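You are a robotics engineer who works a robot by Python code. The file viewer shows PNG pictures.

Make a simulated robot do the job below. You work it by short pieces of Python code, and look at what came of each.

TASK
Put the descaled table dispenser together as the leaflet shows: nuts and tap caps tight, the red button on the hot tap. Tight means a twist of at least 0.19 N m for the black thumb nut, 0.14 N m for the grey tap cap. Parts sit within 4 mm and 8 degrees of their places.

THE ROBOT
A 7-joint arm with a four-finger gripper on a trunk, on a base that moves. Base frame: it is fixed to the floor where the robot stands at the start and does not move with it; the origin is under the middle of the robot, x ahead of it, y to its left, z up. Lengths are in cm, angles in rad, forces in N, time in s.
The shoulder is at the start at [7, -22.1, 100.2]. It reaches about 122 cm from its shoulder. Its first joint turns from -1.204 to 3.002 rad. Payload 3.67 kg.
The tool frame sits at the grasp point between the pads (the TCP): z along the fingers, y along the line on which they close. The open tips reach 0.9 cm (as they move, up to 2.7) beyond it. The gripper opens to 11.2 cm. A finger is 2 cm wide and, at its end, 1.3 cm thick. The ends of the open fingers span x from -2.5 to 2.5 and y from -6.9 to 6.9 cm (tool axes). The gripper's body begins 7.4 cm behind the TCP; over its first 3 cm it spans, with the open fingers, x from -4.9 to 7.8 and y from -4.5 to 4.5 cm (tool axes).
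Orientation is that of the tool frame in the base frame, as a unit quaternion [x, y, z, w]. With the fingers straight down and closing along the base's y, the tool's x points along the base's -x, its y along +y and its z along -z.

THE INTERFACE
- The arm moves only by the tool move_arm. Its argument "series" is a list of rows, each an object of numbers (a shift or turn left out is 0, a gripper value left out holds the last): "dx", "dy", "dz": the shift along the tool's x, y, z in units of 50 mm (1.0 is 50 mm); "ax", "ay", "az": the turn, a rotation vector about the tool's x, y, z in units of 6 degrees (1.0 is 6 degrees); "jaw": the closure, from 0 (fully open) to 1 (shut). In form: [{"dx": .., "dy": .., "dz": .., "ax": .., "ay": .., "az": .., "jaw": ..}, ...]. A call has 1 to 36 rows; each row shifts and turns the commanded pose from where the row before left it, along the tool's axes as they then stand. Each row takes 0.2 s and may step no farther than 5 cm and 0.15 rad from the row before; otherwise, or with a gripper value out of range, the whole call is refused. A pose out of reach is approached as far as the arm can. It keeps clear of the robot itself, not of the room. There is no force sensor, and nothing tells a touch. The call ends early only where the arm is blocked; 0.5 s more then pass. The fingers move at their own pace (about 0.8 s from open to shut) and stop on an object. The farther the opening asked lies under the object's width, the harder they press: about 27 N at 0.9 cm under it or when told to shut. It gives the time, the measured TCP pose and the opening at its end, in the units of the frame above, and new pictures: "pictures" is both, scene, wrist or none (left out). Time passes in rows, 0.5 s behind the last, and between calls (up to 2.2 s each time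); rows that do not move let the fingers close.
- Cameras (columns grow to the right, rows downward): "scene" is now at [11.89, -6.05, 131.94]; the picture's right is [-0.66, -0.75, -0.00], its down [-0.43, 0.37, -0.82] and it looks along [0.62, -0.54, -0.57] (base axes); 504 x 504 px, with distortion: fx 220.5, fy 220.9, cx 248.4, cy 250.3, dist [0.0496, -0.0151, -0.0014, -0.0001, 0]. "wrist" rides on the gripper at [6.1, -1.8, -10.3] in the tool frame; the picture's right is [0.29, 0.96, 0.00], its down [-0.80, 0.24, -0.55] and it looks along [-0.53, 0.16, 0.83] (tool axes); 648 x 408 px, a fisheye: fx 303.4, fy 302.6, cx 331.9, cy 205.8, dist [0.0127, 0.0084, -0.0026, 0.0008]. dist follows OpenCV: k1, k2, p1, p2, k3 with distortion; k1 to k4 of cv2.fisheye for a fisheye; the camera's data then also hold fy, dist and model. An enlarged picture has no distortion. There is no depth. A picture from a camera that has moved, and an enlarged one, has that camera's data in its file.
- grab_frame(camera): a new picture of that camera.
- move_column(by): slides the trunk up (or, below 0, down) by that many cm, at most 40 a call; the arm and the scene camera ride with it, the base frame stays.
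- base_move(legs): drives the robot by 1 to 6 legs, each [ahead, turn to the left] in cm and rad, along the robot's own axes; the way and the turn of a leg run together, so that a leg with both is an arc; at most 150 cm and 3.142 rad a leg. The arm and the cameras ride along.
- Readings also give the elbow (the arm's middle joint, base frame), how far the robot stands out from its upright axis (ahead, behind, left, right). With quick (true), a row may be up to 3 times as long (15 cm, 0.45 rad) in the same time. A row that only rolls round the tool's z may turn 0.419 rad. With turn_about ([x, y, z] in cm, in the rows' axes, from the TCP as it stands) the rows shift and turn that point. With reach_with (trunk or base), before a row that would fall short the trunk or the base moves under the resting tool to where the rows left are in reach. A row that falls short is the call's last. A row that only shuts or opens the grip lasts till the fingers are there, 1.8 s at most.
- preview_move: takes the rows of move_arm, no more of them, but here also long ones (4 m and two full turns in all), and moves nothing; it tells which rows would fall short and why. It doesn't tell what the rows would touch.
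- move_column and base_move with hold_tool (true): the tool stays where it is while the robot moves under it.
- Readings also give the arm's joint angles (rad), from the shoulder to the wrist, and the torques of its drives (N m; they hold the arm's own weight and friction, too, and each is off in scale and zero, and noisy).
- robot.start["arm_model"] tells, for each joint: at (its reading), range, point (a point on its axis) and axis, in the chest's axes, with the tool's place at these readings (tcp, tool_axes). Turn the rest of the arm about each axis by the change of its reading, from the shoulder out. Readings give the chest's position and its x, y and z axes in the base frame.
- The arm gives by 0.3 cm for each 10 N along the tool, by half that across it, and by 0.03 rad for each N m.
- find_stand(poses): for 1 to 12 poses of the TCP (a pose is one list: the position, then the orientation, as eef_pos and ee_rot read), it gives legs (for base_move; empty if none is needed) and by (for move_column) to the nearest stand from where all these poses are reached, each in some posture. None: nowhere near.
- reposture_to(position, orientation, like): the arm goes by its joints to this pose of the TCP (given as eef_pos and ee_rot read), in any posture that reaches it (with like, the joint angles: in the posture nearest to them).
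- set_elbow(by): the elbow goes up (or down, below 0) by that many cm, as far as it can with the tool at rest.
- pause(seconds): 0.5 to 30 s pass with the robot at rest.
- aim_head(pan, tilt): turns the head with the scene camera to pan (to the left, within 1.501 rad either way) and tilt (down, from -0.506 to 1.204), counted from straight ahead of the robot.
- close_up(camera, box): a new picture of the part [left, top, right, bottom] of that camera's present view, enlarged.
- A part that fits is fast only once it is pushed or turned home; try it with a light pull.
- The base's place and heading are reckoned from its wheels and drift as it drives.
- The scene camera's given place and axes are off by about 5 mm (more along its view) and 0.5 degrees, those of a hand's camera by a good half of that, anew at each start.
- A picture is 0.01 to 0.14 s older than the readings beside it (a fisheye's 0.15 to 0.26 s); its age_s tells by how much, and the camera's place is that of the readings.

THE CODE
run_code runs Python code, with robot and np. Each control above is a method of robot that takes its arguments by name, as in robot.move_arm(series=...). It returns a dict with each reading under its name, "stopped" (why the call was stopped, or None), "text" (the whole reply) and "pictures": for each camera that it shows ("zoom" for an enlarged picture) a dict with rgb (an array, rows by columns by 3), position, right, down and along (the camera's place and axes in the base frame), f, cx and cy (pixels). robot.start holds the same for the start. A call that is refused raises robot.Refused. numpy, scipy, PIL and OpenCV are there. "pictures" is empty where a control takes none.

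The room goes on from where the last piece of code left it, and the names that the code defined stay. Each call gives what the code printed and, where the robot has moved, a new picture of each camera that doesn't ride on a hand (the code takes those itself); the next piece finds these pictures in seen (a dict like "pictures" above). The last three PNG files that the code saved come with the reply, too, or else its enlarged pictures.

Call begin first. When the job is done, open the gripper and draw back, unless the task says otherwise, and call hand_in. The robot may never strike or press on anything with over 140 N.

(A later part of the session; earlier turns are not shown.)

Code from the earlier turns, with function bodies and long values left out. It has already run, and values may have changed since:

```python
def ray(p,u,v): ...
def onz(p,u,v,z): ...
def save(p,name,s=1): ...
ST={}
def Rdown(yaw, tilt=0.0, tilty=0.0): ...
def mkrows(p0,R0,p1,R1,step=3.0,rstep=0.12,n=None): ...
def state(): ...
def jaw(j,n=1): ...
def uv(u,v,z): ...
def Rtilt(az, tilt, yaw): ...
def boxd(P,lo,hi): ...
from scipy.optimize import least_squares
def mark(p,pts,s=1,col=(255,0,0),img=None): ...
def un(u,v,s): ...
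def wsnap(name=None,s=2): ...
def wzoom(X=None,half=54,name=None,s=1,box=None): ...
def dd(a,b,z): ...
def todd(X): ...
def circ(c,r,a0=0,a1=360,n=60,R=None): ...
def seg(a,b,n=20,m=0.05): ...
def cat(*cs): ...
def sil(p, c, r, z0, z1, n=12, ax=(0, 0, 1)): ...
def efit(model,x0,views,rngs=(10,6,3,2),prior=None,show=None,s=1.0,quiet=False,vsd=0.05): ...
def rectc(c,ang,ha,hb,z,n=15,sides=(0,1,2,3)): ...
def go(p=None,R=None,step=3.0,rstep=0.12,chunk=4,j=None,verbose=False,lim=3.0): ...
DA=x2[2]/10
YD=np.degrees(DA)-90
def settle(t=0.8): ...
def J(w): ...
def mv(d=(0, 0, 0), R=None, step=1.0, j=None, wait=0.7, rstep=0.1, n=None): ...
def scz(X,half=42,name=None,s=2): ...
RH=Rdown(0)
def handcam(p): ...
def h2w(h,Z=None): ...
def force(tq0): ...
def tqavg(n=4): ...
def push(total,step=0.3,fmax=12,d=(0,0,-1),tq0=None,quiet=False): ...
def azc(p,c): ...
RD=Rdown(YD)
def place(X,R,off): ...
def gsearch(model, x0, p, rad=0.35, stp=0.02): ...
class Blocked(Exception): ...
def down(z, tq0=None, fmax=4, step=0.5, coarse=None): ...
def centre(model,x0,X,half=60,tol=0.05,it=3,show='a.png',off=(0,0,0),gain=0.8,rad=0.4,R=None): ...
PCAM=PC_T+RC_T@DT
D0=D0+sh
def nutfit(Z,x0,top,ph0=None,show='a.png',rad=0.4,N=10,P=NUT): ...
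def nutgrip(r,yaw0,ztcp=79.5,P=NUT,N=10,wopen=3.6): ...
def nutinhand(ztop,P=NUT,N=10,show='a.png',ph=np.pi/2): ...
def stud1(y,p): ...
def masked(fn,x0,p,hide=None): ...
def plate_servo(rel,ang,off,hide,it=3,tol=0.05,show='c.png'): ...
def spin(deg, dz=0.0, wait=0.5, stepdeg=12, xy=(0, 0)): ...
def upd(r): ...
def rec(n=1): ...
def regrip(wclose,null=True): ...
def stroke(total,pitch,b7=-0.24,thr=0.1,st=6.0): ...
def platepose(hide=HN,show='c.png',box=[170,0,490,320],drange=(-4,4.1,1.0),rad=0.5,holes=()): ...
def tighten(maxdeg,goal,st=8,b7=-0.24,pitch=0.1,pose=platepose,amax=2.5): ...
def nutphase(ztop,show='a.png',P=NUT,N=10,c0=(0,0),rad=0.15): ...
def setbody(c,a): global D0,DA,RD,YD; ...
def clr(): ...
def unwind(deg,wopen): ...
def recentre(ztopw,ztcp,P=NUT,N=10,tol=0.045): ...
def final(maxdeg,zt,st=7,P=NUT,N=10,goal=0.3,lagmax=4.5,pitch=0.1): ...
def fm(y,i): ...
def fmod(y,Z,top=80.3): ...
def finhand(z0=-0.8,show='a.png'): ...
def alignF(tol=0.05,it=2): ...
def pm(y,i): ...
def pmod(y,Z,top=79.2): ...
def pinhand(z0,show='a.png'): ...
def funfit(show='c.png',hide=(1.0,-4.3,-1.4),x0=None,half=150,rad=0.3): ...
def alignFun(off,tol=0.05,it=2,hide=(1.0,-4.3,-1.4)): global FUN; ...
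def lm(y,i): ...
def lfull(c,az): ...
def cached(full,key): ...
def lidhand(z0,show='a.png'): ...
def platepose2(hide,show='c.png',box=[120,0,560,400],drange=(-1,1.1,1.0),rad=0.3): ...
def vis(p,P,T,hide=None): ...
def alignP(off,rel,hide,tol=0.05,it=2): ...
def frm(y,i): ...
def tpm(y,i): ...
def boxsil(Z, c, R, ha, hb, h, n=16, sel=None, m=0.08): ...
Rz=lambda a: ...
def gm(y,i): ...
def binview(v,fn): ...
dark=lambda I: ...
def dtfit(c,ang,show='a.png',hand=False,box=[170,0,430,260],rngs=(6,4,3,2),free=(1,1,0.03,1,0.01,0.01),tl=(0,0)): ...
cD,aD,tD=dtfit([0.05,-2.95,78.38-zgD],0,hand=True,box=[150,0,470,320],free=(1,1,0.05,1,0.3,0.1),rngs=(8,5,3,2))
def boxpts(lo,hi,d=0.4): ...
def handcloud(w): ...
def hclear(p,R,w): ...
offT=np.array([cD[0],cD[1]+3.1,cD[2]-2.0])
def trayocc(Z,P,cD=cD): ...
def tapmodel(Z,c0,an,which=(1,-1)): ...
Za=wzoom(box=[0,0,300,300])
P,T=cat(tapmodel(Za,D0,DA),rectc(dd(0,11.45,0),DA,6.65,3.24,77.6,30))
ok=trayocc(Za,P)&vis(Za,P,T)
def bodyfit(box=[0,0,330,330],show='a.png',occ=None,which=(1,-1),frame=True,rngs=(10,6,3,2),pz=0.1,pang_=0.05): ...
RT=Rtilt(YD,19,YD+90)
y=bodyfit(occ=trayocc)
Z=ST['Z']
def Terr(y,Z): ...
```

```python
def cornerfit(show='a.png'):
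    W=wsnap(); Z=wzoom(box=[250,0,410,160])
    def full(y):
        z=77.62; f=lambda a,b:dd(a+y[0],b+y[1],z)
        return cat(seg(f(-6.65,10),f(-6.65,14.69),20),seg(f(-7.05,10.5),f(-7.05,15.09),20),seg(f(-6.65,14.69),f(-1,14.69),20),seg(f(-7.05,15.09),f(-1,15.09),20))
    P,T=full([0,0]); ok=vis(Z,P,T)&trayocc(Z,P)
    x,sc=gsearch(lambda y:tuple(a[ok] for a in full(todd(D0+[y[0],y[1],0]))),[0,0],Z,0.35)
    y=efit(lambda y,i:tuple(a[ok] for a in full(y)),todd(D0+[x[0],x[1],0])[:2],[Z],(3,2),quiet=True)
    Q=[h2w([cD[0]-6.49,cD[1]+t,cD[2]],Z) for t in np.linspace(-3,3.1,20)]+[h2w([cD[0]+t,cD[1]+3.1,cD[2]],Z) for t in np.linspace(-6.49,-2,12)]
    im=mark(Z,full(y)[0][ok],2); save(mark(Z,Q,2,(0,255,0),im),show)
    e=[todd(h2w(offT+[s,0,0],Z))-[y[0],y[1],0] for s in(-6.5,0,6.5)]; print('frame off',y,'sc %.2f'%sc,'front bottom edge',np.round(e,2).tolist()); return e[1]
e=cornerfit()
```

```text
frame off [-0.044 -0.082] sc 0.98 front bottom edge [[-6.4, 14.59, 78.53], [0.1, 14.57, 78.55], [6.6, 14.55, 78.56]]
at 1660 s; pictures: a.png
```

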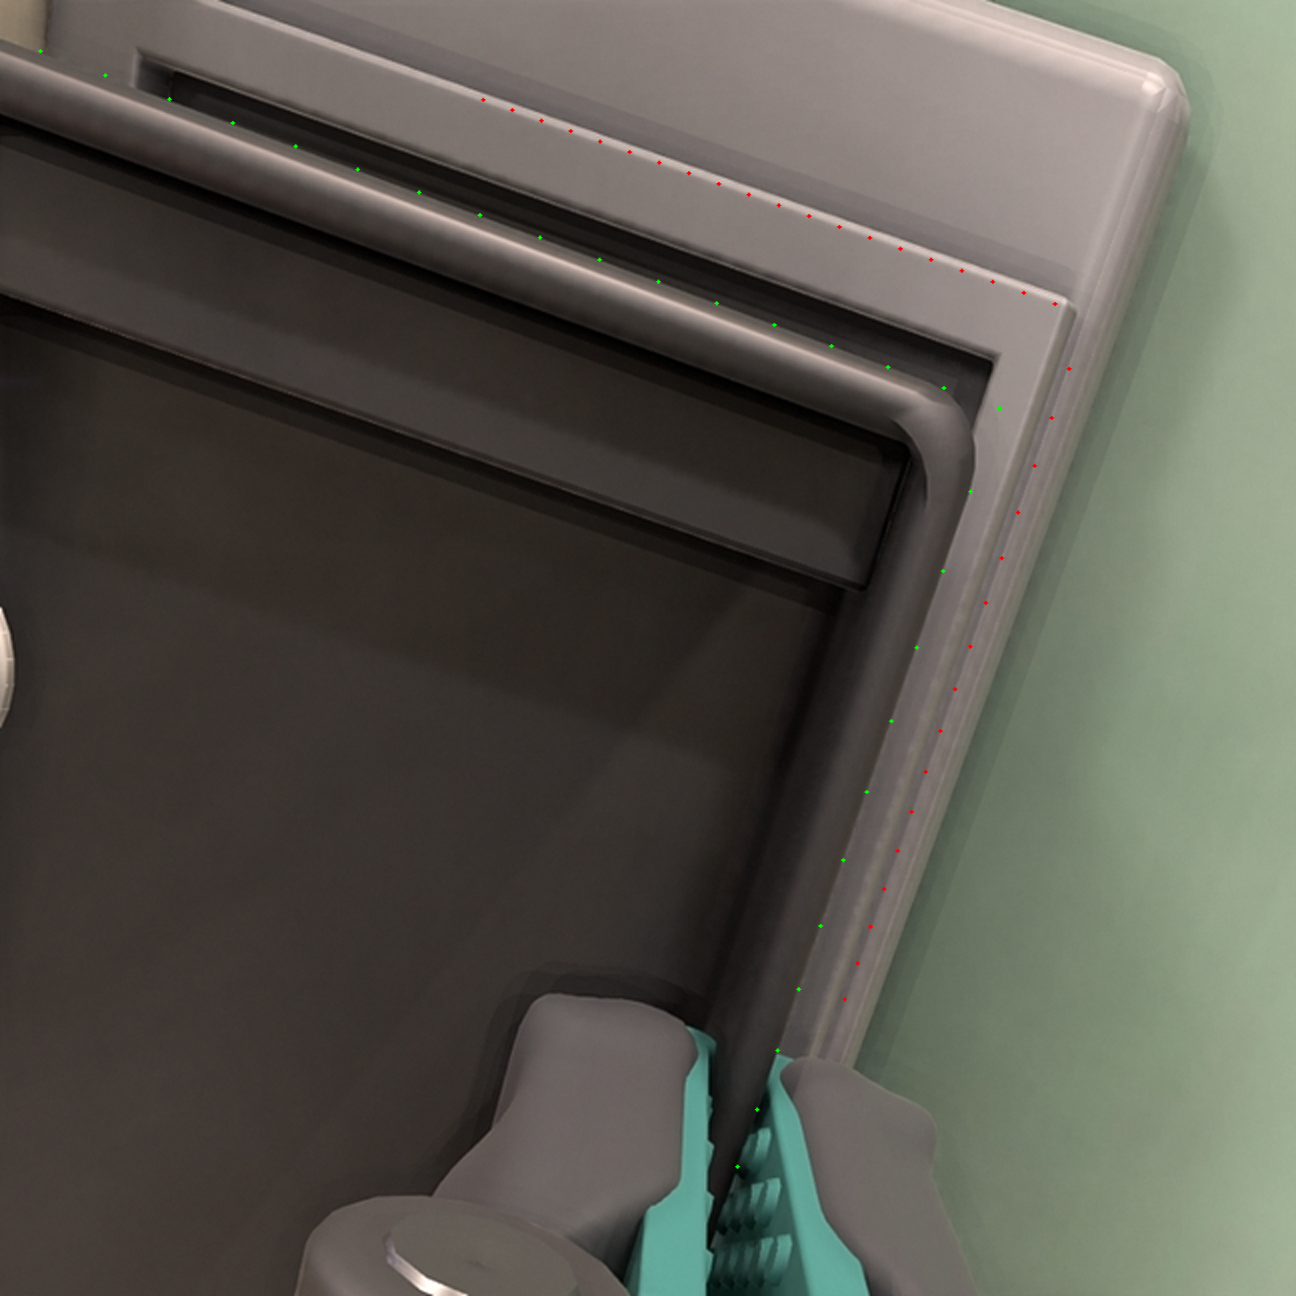

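```python
Z=wzoom(box=[250,0,410,160])
for nm,px in(('inner front',(999,356)),('inner rear',(136,47)),('outer front',(1066,299))): print(nm,todd(onz(Z,*un(*px,2),77.56)))
print([todd(h2w(offT+[s,0,0],Z)) for s in(-6.49,0,6.49)])
def Tgo(b,z,tol=0.06,it=2):
    for k in range(it+1):
        y=bodyfit(occ=trayocc,which=(-1,),frame=False,pang_=0.001,show='a.png'); e=Terr(y,ST['Z'])[1]; d=np.array([0.0,b,z])-e
        if (np.linalg.norm(d[:2])<tol and abs(d[2])<0.15) or k==it: return e
        mv(Rz(DA)@(d*[0.85,0.85,1 if k==0 else 0]),step=0.4)
e=Tgo(14.45,77.95)
```

```text
inner front [-6.727 14.532 77.56 ]
inner rear [-6.71   8.013 77.56 ]
outer front [-7.14 14.83 77.56]
[array([-6.432, 14.511, 78.535]), array([ 0.058, 14.492, 78.549]), array([ 6.548, 14.473, 78.564])]
fit [ 0.025 -0.262 -0.058  0.   ] n 54 med|r| 0.23 inl 0.91 
front bottom edge (cold end, middle, hot end) [[-6.42, 14.77, 78.59], [0.08, 14.75, 78.61], [6.58, 14.74, 78.62]] body dang 0.00
fit [-0.001 -0.22   0.008  0.   ] n 51 med|r| 0.22 inl 0.92 
front bottom edge (cold end, middle, hot end) [[-6.37, 14.54, 77.98], [0.13, 14.5, 78.0], [6.63, 14.47, 78.03]] body dang 0.00
fit [ 0.111 -0.263 -0.105  0.   ] n 53 med|r| 0.24 inl 0.87 
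front bottom edge (cold end, middle, hot end) [[-6.5, 14.48, 77.92], [-0.0, 14.46, 77.94], [6.5, 14.44, 77.97]] body dang 0.00
at 1663 s; pictures: scene, a.png
```

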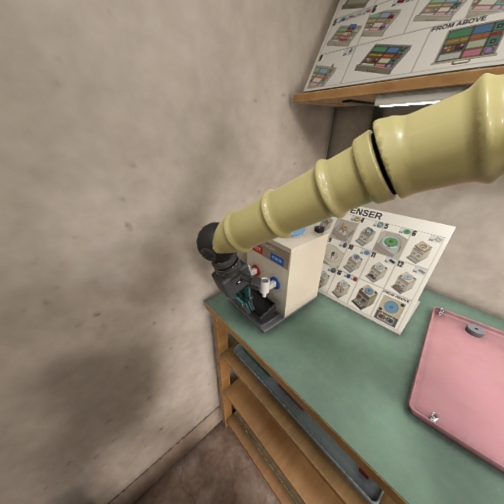

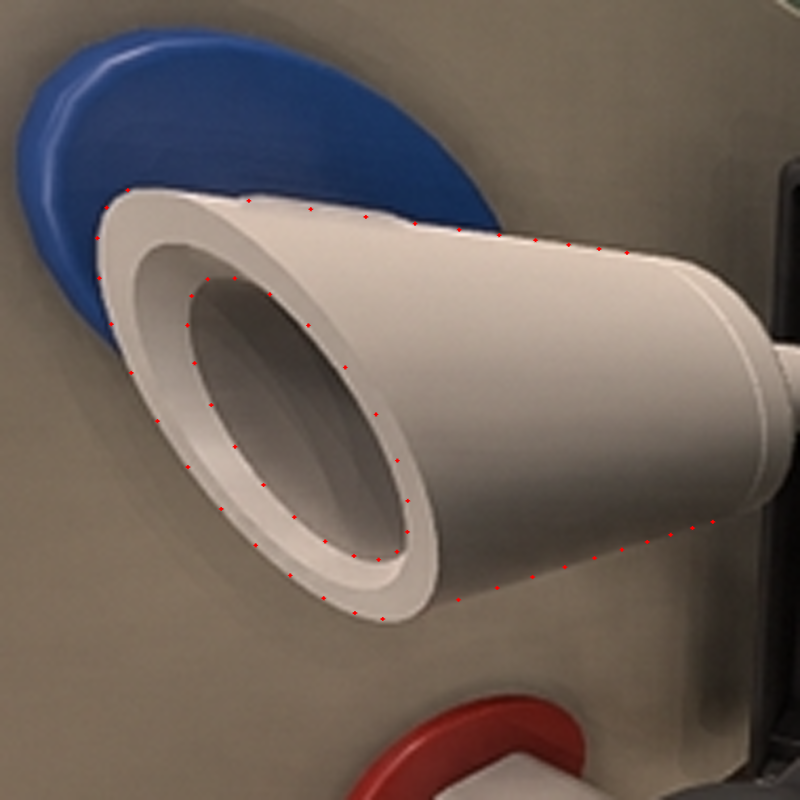

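```python
tq0=tqavg(2); mv(Rz(DA)@[0,0.09,-0.2]); e=Tgo(14.55,77.75,it=0); push(0.9,0.13,fmax=1.8,tq0=tq0); e=Tgo(14.55,77.2,it=0)
print(dtfit(cD,0,hand=True,box=[150,0,470,320],free=(1,1,0.05,1,0.3,0.1),rngs=(4,3,2),show=None)); Zs=scz(dd(0,12,80),36,'c.png',2)
```

```text
fit [ 0.082 -0.228 -0.046  0.   ] n 51 med|r| 0.24 inl 0.88 
front bottom edge (cold end, middle, hot end) [[-6.55, 14.63, 77.72], [-0.05, 14.61, 77.75], [6.45, 14.59, 77.77]] body dang 0.00
  cmd 0.13 went 0.14 p [107.21 -21.72  81.16] F [-0.3  0.1  0.3] M [ 0.01 -0.04  0.03] w 0.33
  cmd 0.26 went 0.28 p [107.14 -21.77  81.02] F [ 0.  -0.1 -0.2] M [0.01 0.04 0.02] w 0.33
  cmd 0.39 went 0.38 p [107.13 -21.63  80.92] F [-0.5 -0.1  0.3] M [ 0.07 -0.08  0.05] w 0.33
  cmd 0.51 went 0.55 p [107.15 -21.76  80.75] F [-0.2  0.1 -0.3] M [ 0.04 -0.12  0.01] w 0.33
  cmd 0.64 went 0.61 p [107.16 -21.78  80.69] F [-0.2 -0.3 -1.4] M [ 0.04 -0.13  0.02] w 0.33
  cmd 0.77 went 0.57 p [107.1  -21.7   80.73] F [ 0.1 -0.  -3.2] M [ 0.06 -0.04 -0.02] w 0.33
fit [ 0.02  -0.181 -0.053  0.   ] n 51 med|r| 0.31 inl 0.90 
front bottom edge (cold end, middle, hot end) [[-6.61, 14.61, 77.15], [-0.11, 14.59, 77.13], [6.39, 14.57, 77.11]] body dang 0.00
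fit [ 0.072 -2.948 -1.772  0.037  0.078 -0.066] n 41 med|r| 0.07 inl 0.95 
(array([ 0.072, -2.948, -1.772]), np.float64(0.21261534358399198), array([ 0.449, -0.381]))
at 1671 s; pictures: scene, a.png, c.png
```

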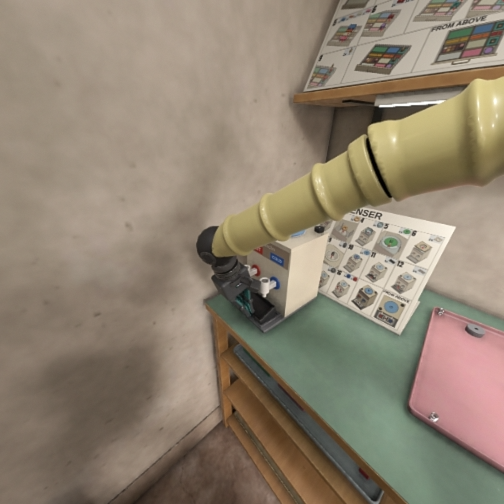

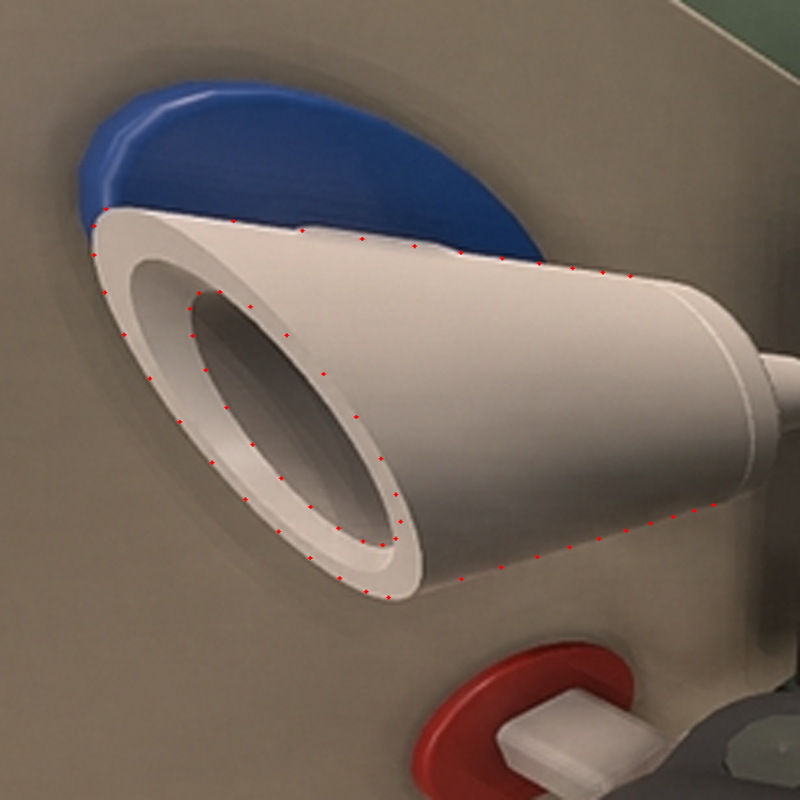

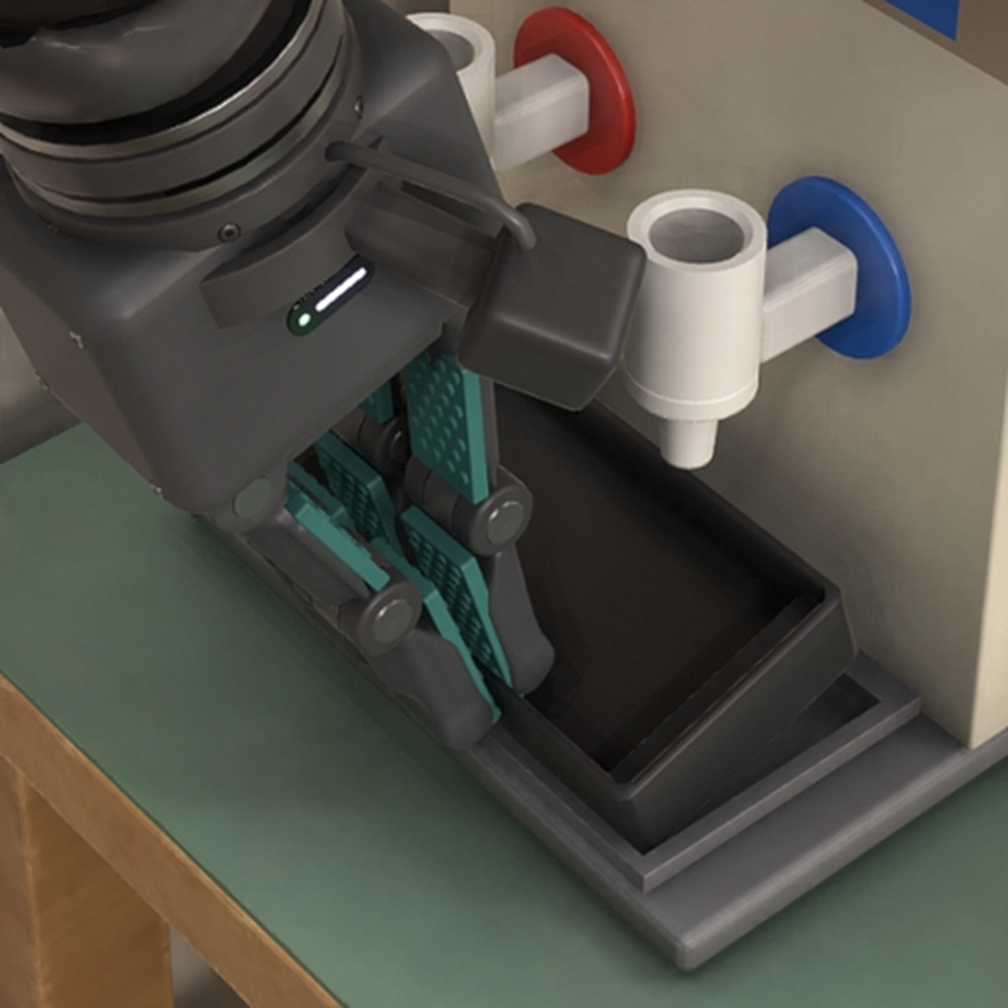

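```python
mv([0,0,0.12]); print(force(tq0)[:3]); ims=[]
for w in(0.65,1.0,1.35,1.7,2.05,2.4):
    jaw(J(w)); print(w,ST['w'],force(tq0)[:3].round(1))
    if w in(1.0,1.7,2.4): ims.append(scz(dd(-2,12,79),26)['rgb'])
save(np.hstack(ims),'c.png'); W=wsnap('b.png',2)
```

```text
[ 0.085 -0.012 -1.526]
0.65 0.6 [ 0.1  0.6 -1.6]
1.0 1.04 [-0.2  0.7 -1.1]
1.35 1.32 [ 0.1 -0.2 -0.8]
1.7 1.72 [ 0.1 -0.1 -0.7]
2.05 2.07 [-0.  -0.3 -0.6]
2.4 2.42 [-0.4 -0.1 -0.4]
at 1676 s; pictures: scene, c.png, b.png
```

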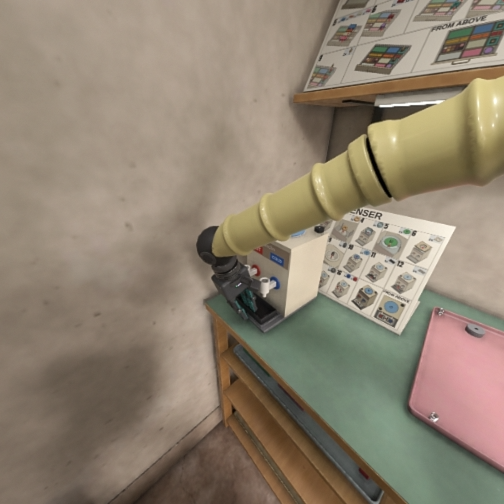

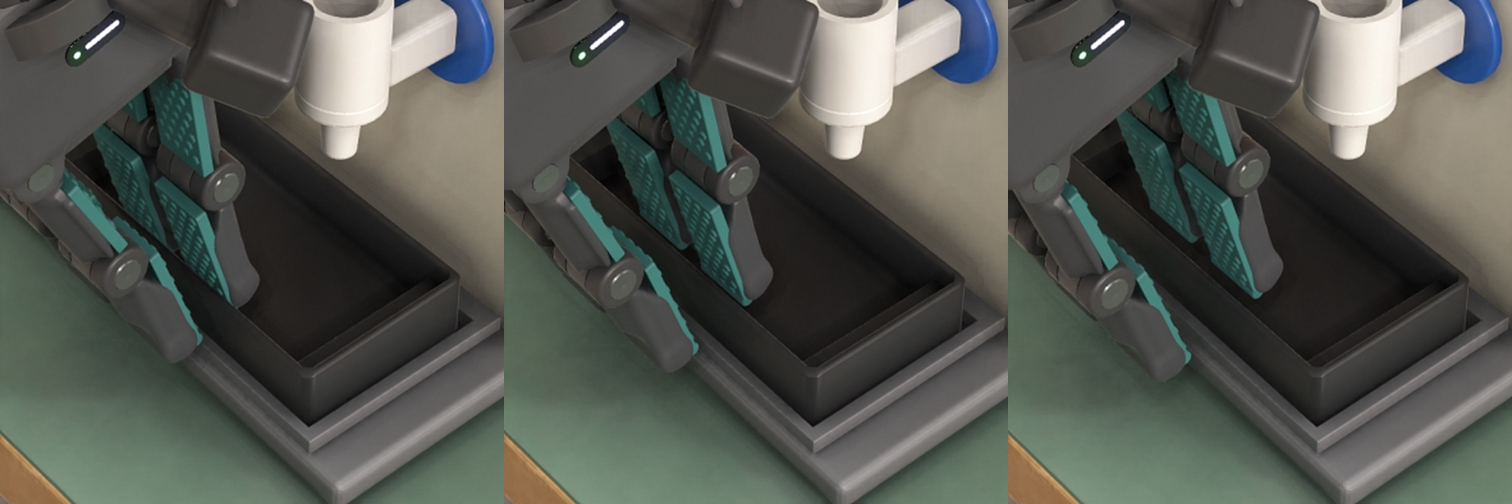

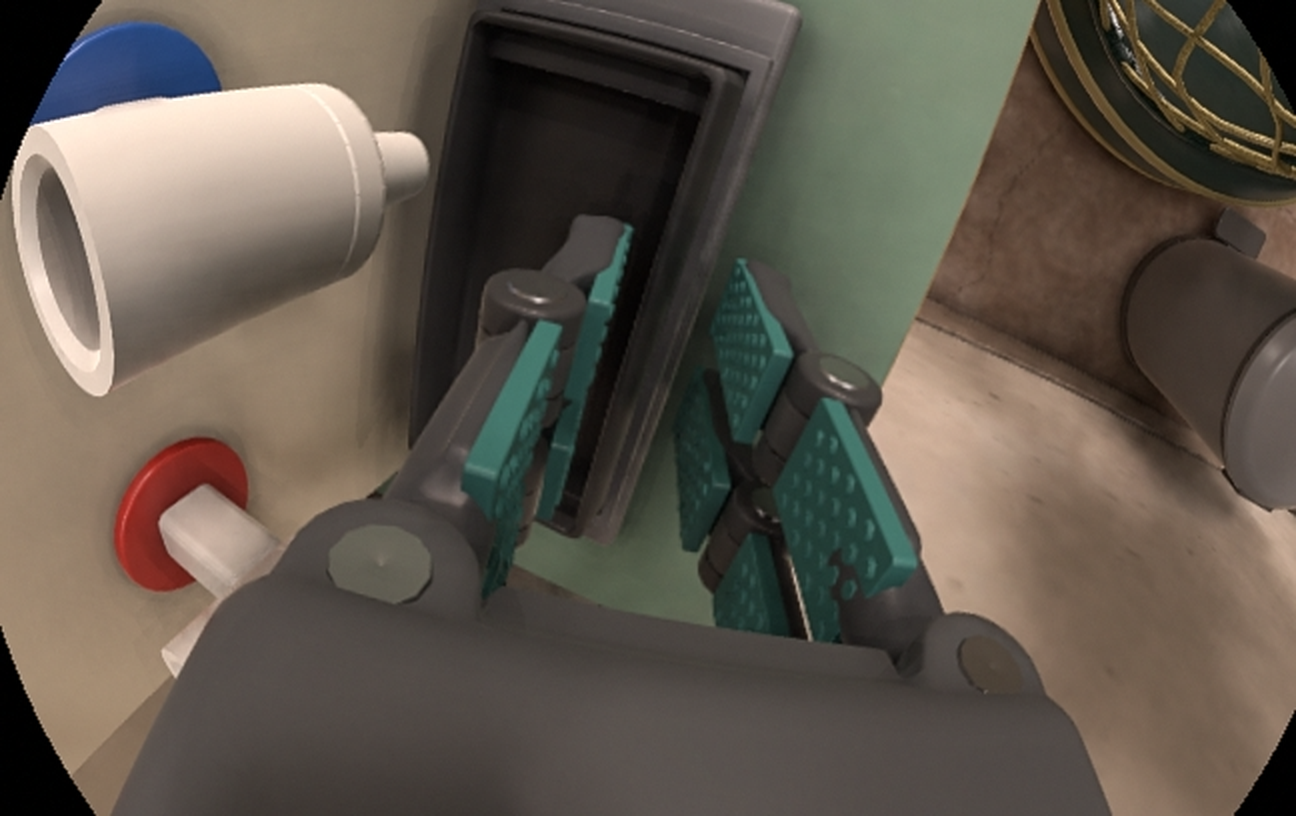

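```python
mv(Rz(DA)@[0,0.3,2.0],step=0.5); mv(Rz(DA)@[0,5,2],step=1); go(dd(0,22,92)); go(dd(0,18,96),RD,j=0); go(dd(1.7,15,95)); settle()
Zs=scz(dd(0,12,79),30,'c.png',2)
W=wsnap(); Z=wzoom(dd(0,11.5,79),100,'b.png',2)
y=bodyfit(box=[170,20,490,340],frame=False,show='a.png'); print(y)
```

```text
fit [ 0.045 -0.127  0.003  0.027] n 87 med|r| 0.10 inl 0.93 
[ 0.045 -0.127  0.003  0.027]
at 1688 s; pictures: scene, c.png, b.png, a.png
```

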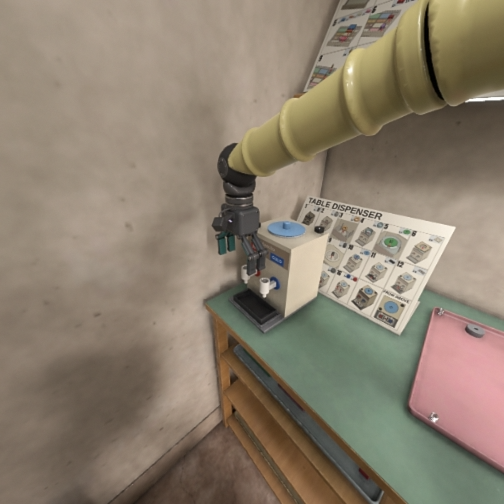

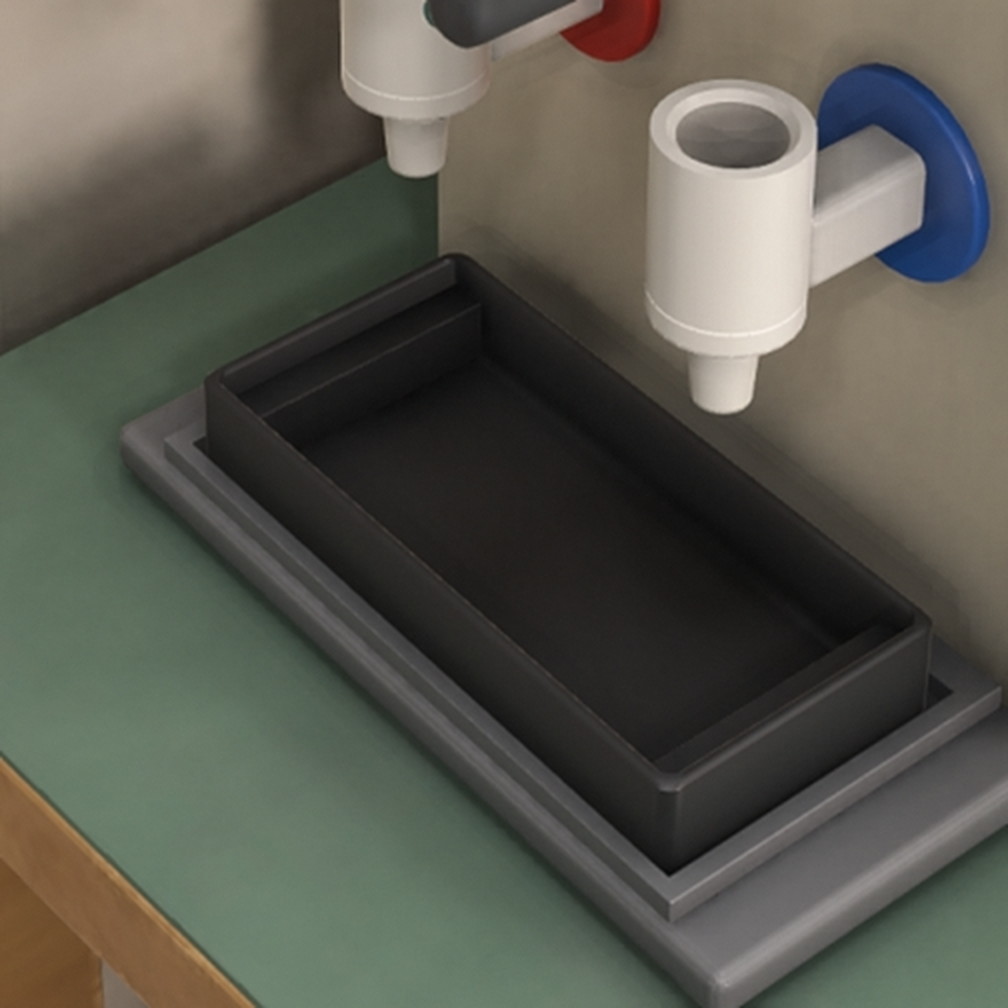

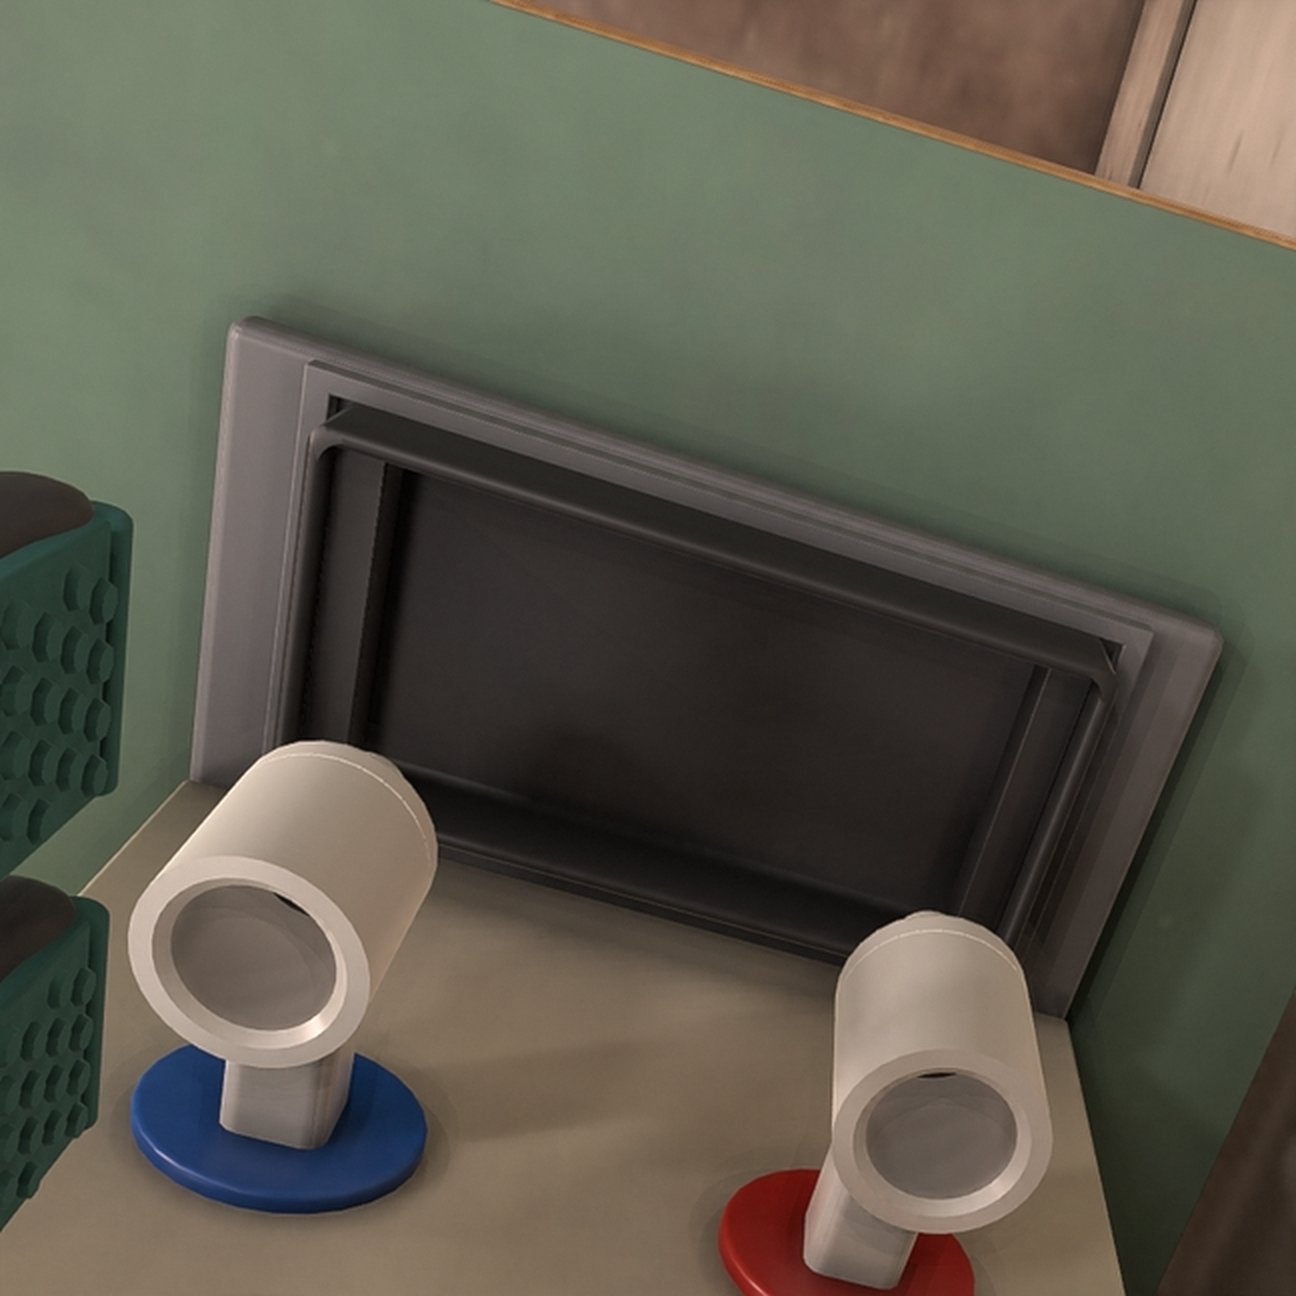

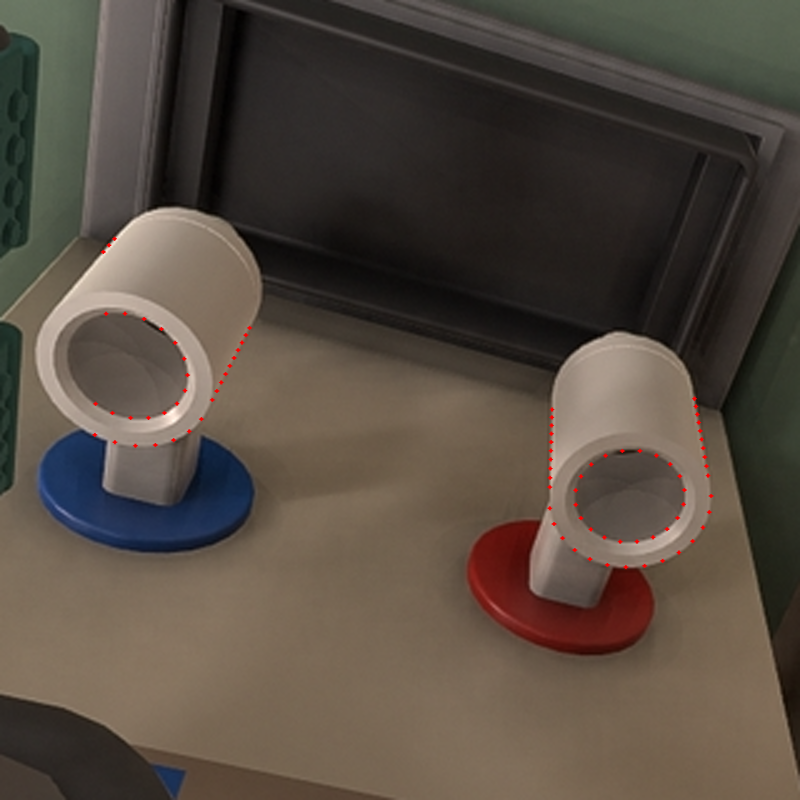

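```python
setbody(D0[:2]+y[:2],np.degrees(DA+y[3]/10)); ST['pc']=D0[:2].copy(); ST['pa']=DA
for nm,px,z in(('rim FL inner',(327,447),79.1),('rim FR inner',(1096,681),79.1),('frame FL inner',(329,395),77.58),('frame FR inner',(1121,645),77.58),('ledge L',(355,735),78.55),('ledge R',(960,900),78.55)): print(nm,todd(onz(Z,*un(*px,2),z)))
for tl in(45,50,55,60):
    R=Rdown(YD,tl)
    # lowest pad corner is hand (-2.47,0,-2.8)
    for dz in(0,0.8):
        p=place(dd(0,11.55-0.15,79.15+0.2+dz),R,(-2.47,0,-2.8)); print(tl,dz,todd(p),hclear(p,R,1.2),hclear(p,R,2.0))
R=Rdown(18.75-90,55); p=place([41.9,-80.05,78.12],R,(-2.47,0,-2.8)); print(p)
print(robot.preview_move(series=mkrows(ST['p'],ST['R'],uv(60,-58,98),Rdown(-72,30),50,2)+mkrows(uv(60,-58,98),Rdown(-72,30),p,R,50,2))['text'])
R2=Rdown(YD,55); p2=place(dd(0,11.4,79.35),R2,(-2.47,0,-2.8))
print(robot.preview_move(series=mkrows(ST['p'],ST['R'],p2,R2,5,0.2))['text'])
```

```text
rim FL inner [-6.238 14.334 79.1  ]
rim FR inner [ 6.083 14.416 79.1  ]
frame FL inner [-6.658 14.703 77.58 ]
frame FR inner [ 6.611 14.713 77.58 ]
ledge L [-5.361  9.755 78.55 ]
ledge R [ 5.346  9.88  78.55 ]
45 0 [-0.    11.633 83.076] {'hot': 0.1, 'cold': 0.1, 'body': 0.39, 'nut': 10.31, 'lid': 10.97, 'zmin': 79.33} {'hot': 0.0, 'cold': 0.0, 'body': 0.39, 'nut': 10.31, 'lid': 10.97, 'zmin': 79.33}
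45 0.8 [-0.    11.633 83.876] {'hot': 0.1, 'cold': 0.1, 'body': 0.39, 'nut': 9.78, 'lid': 10.46, 'zmin': 80.13} {'hot': 0.0, 'cold': 0.0, 'body': 0.39, 'nut': 9.78, 'lid': 10.46, 'zmin': 80.13}
50 0 [-0.    11.957 83.042] {'hot': 0.1, 'cold': 0.1, 'body': 0.71, 'nut': 11.18, 'lid': 11.94, 'zmin': 79.33} {'hot': 0.0, 'cold': 0.0, 'body': 0.71, 'nut': 11.18, 'lid': 11.94, 'zmin': 79.33}
50 0.8 [-0.    11.957 83.842] {'hot': 0.1, 'cold': 0.1, 'body': 0.71, 'nut': 10.67, 'lid': 11.45, 'zmin': 80.13} {'hot': 0.0, 'cold': 0.0, 'body': 0.71, 'nut': 10.67, 'lid': 11.45, 'zmin': 80.13}
55 0 [-0.    12.277 82.979] {'hot': 0.1, 'cold': 0.1, 'body': 1.05, 'nut': 12.12, 'lid': 12.96, 'zmin': 79.33} {'hot': 0.0, 'cold': 0.0, 'body': 1.05, 'nut': 12.12, 'lid': 12.96, 'zmin': 79.33}
55 0.8 [-0.    12.277 83.779] {'hot': 0.1, 'cold': 0.1, 'body': 1.05, 'nut': 11.62, 'lid': 12.5, 'zmin': 80.13} {'hot': 0.0, 'cold': 0.0, 'body': 1.05, 'nut': 11.62, 'lid': 12.5, 'zmin': 80.13}
60 0 [ 0.    12.59  82.889] {'hot': 0.26, 'cold': 0.26, 'body': 1.41, 'nut': 13.12, 'lid': 14.02, 'zmin': 79.32} {'hot': 0.0, 'cold': 0.0, 'body': 1.41, 'nut': 13.12, 'lid': 14.02, 'zmin': 79.32}
60 0.8 [ 0.    12.59  83.689] {'hot': 0.26, 'cold': 0.26, 'body': 1.41, 'nut': 12.63, 'lid': 13.57, 'zmin': 80.12} {'hot': 0.0, 'cold': 0.0, 'body': 1.41, 'nut': 12.63, 'lid': 13.57, 'zmin': 80.12}
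[ 41.618 -79.22   81.749]
every row is in reach
every row is in reach
at 1688 s; pictures: scene
```

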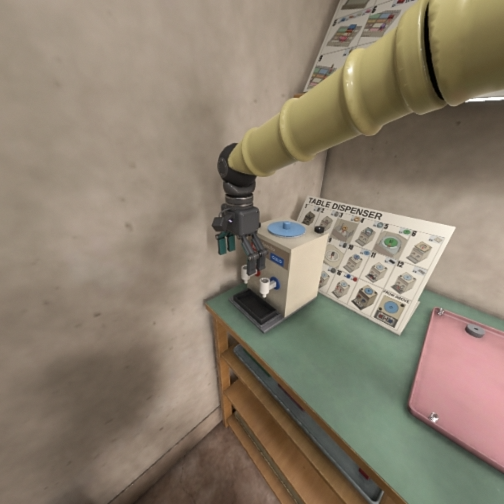

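```python
go(dd(-10,22,100)); jaw(J(1.2)); settle(0.6); W=wsnap('a.png',2); Zk=wzoom(box=[170,100,530,408],name='b.png',s=2); print(Zk['rgb'].shape,ST['w'])
go(dd(-25,25,105),Rdown(YD+55)); settle(); Zs=scz(ST['p']+[0,0,4],42,'c.png',2); state()
```

```text
(648, 648, 3) 1.18
t 1695.1 p [ 81.02 -16.83 104.83] yaw -25.41 zaxis [-0.001 -0.004 -1.   ] w 1.18 
  q [ 2.599  0.344  1.419  2.098 -0.609 -1.342  0.934] tq [ 24.14   3.77   9.66 -15.64   0.12   0.17  -0.24] elbow [38.08, -37.17, 134.92] chest [53.7, 9.73, 92.28]
at 1695 s; pictures: scene, a.png, b.png, c.png
```

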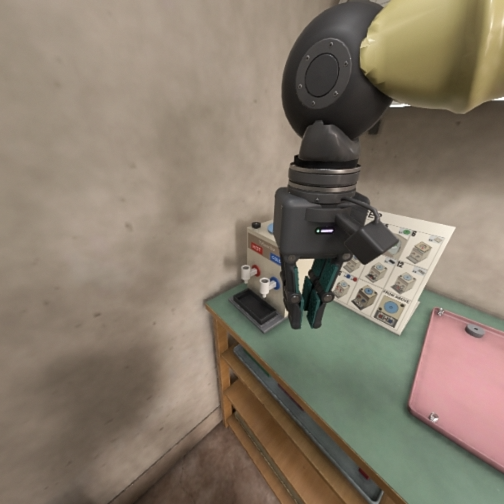

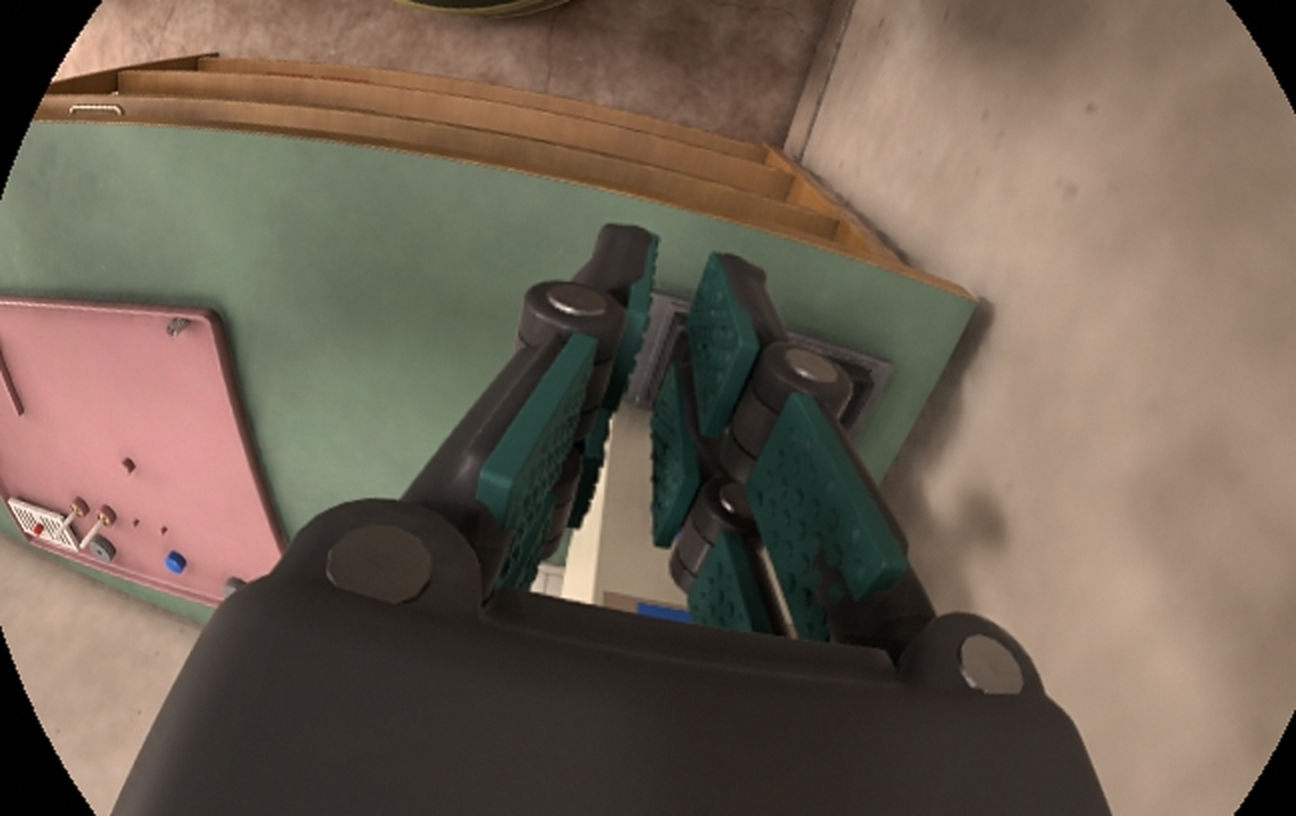

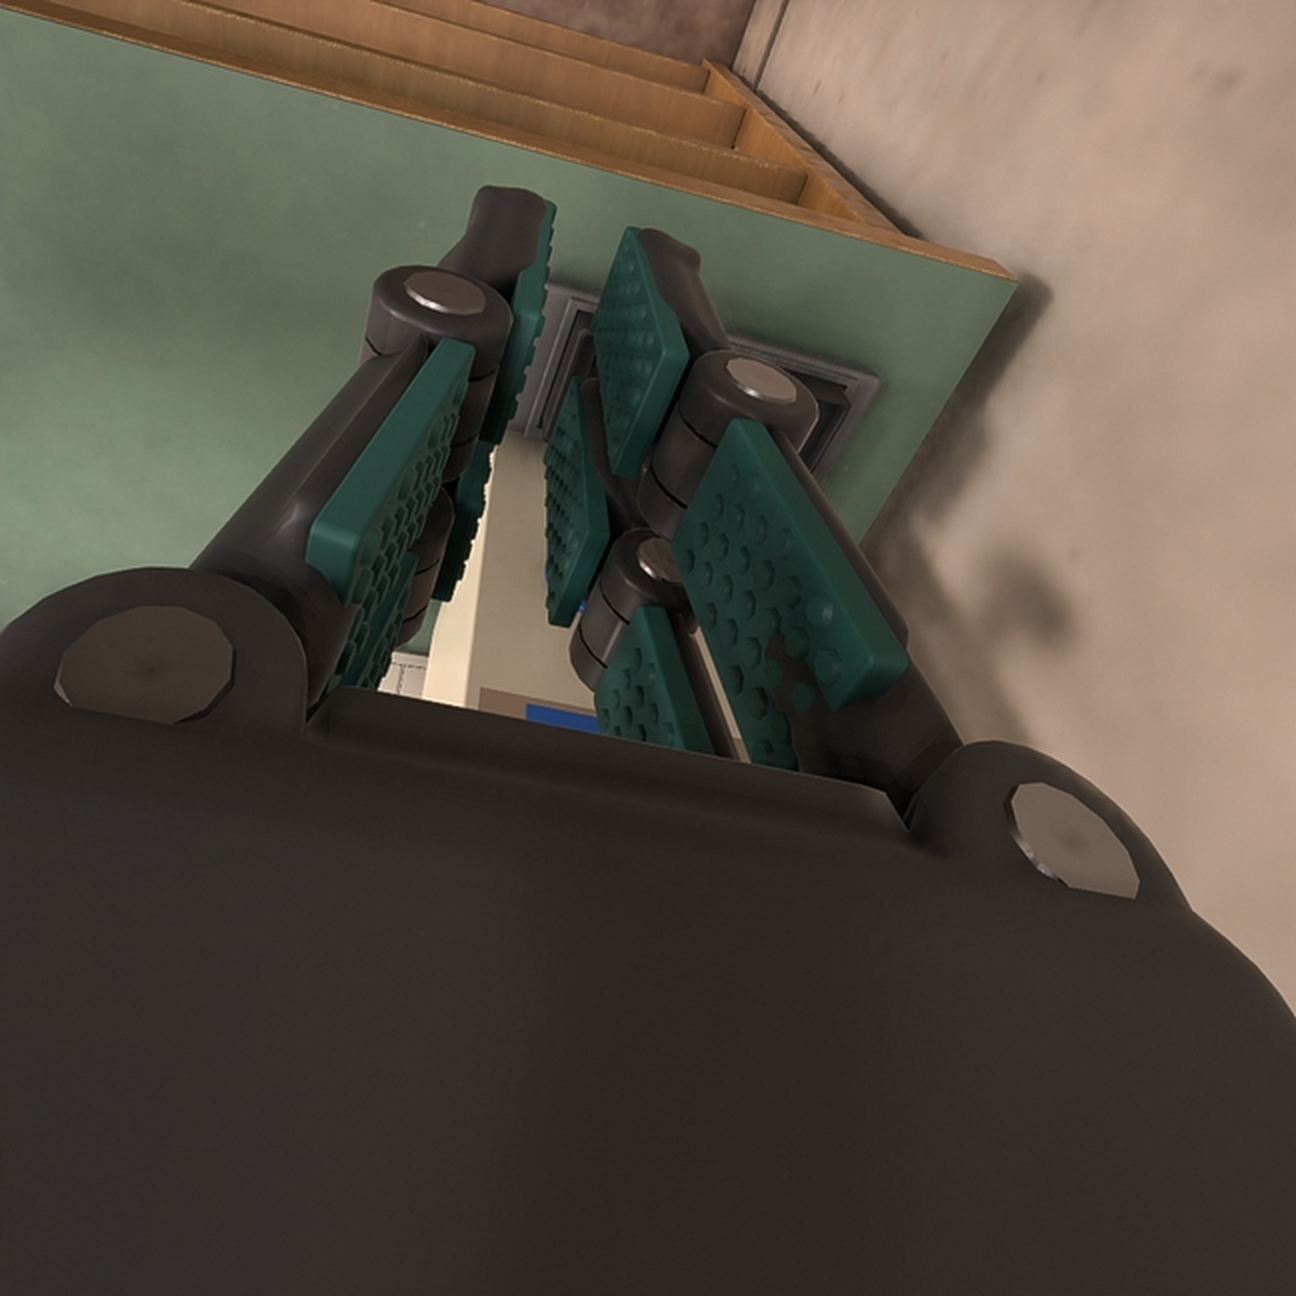

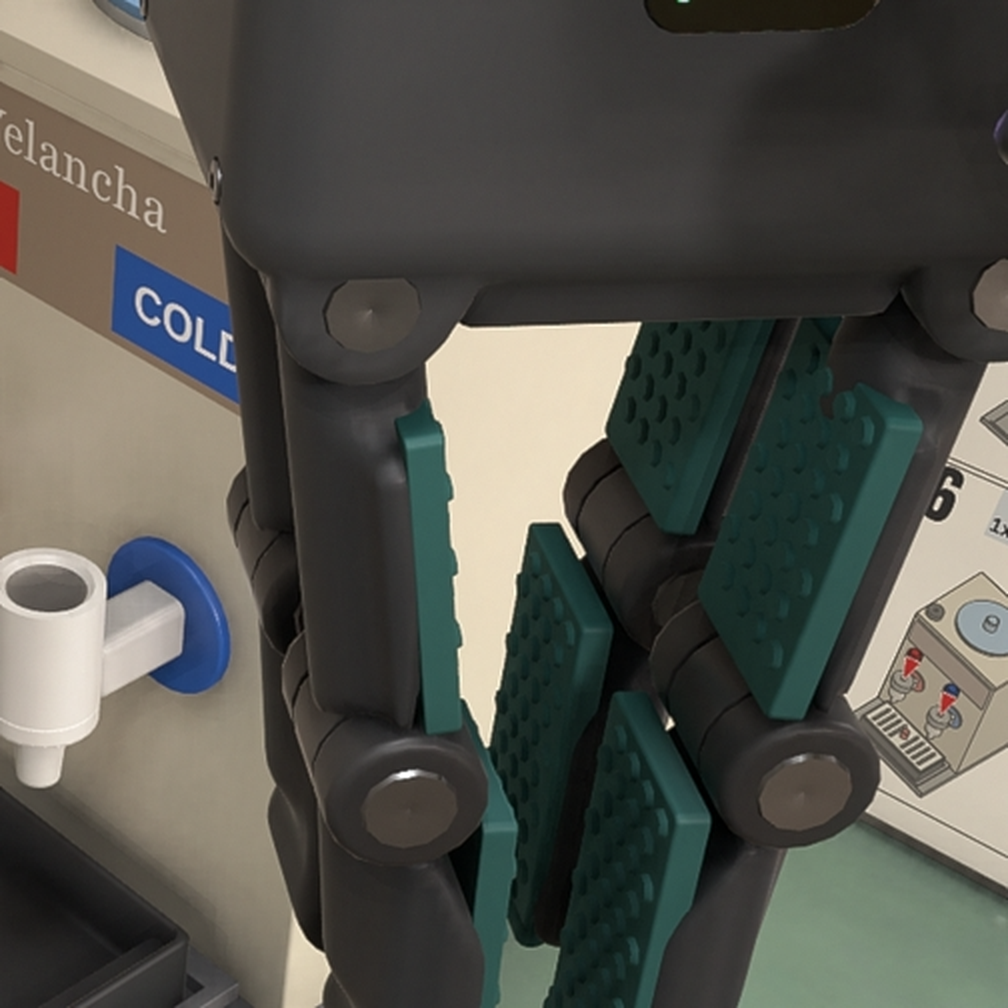

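```python
Hk=handcam(Zk); cp=Hk['position']
def sym(pl,pr_):
    dl=ray(Hk,*un(*pl,2)); dr=ray(Hk,*un(*pr_,2))
    f=lambda t:np.r_[(cp+t[0]*dl)*[1,-1,1]-(cp+t[1]*dr)]
    so=least_squares(f,[8,8]); return cp+so.x[0]*dl,cp+so.x[1]*dr
def onx(px,x): d=ray(Hk,*un(*px,2)); return cp+d*(x-cp[0])/d[0]
kn=sym((445,291),(761,381)); bj=sym((148,666),(1072,838)); print('knuckle',kn,'base joint',bj)
print('knuckle outer',onx((372,290),kn[0][0]+0.15),onx((818,410),kn[0][0]+0.15))
print('base outer',onx((0,640),bj[0][0]+0.1),onx((1192,908),bj[0][0]+0.1),onx((140,567),bj[0][0]+0.1))
print('pad top corner',sym((545,311),(688,352)),'prox pad',sym((350,560),(868,668)))
```

```text
knuckle (array([-2.607, -1.926,  2.098]), array([-2.599,  1.926,  2.102])) base joint (array([-2.619, -2.809,  7.649]), array([-2.638,  2.809,  7.624]))
knuckle outer [-2.457 -2.686  2.261] [-2.457  2.737  2.151]
base outer [-2.519 -3.565  7.588] [-2.519  3.631  7.877] [-2.519 -3.16   6.907]
pad top corner (array([-2.862, -0.833,  2.458]), array([-2.858,  0.833,  2.46 ])) prox pad (array([-2.314, -2.023,  6.255]), array([-2.351,  2.022,  6.22 ]))
at 1695 s; pictures: none, as the robot has not moved
```

```python
def kz(w): return 7.63-np.sqrt(5.6**2-(w/2+1.33-2.81)**2)
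def handcloud(w):
    P=[boxpts((-3.1,-3.9,7.8),(3.1,3.9,15)),boxpts((3.0,-2.4,8.3),(4.9,2.4,14)),boxpts((-8.2,-3.8,9.2),(-3.0,0.2,13.5))]
    zk=kz(w); yk=w/2+1.33; th=np.linspace(0,2*np.pi,16,endpoint=False)
    for s in(-1,1):
        for x in np.linspace(-2.55,2.55,15):
            P.append(np.c_[0*th+x,s*(yk+0.8*np.cos(th)),zk+0.8*np.sin(th)]); P.append(np.c_[0*th+x,s*(2.81+0.8*np.cos(th)),7.63+0.8*np.sin(th)])
        for x in np.linspace(-2.47,2.47,15):
            for t in np.linspace(0,1,17):
                z=zk-4.9*(1-t); yo=w/2+np.interp(t,[0,0.35,1],[1.3,1.3,2.05]); P.append(np.array([(x,s*y,z) for y in np.linspace(w/2,yo,4)]))
                c=np.array([yk,zk])*(1-t)+np.array([2.81,7.63])*t; P.append(np.array([(x*0.96,s*(c[0]+d),c[1]) for d in(-0.9,0,0.65)]))
    return np.vstack(P)
print([round(kz(w)-4.9,2) for w in(0,1.2,2.4,8,10.2,11.2)])
for tl in(55,58,61,64,67):
    R=Rdown(YD,tl)
    for dz in(0,0.8):
        p=place(dd(0,11.6-0.1,79.15+0.2+dz),R,(-2.47,0,-2.75)); print(tl,dz,todd(p),hclear(p,R,1.2)['hot'],hclear(p,R,1.8)['hot'],hclear(p,R,1.2)['body'])
    R=Rdown(18.75-90,tl); p=place([41.9,-80.05,78.12],R,(-2.47,0,-2.75)); Q=p+handcloud(2.5)@RH@R.T; far=np.linalg.norm(Q[:,:2]-[41.9,-80.05],axis=1)>8; k=Q[far][:,2].argmin(); print('   lowest far point',Q[far][k])
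```

```text
[np.float64(-2.67), np.float64(-2.8), np.float64(-2.86), np.float64(-2.27), np.float64(-1.54), np.float64(-1.06)]
55 0 [-0.    12.336 82.951] 0.3 0.04 1.13
55 0.8 [-0.    12.336 83.751] 0.3 0.03 1.13
   lowest far point [ 34.099 -68.89   80.28 ]
58 0 [-0.    12.523 82.902] 0.47 0.25 1.34
58 0.8 [-0.    12.523 83.702] 0.41 0.12 1.34
   lowest far point [ 34.068 -68.8    79.593]
61 0 [-0.    12.708 82.844] 0.64 0.42 1.56
61 0.8 [-0.    12.708 83.644] 0.5 0.2 1.56
   lowest far point [ 34.049 -68.744  78.902]
64 0 [-0.    12.889 82.776] 0.81 0.61 1.79
64 0.8 [-0.    12.889 83.576] 0.58 0.28 1.79
   lowest far point [ 34.042 -68.722  78.208]
67 0 [-0.    13.066 82.698] 0.98 0.8 2.02
67 0.8 [-0.    13.066 83.498] 0.65 0.36 2.02
   lowest far point [ 34.046 -68.735  77.515]
at 1695 s; pictures: none, as the robot has not moved
```

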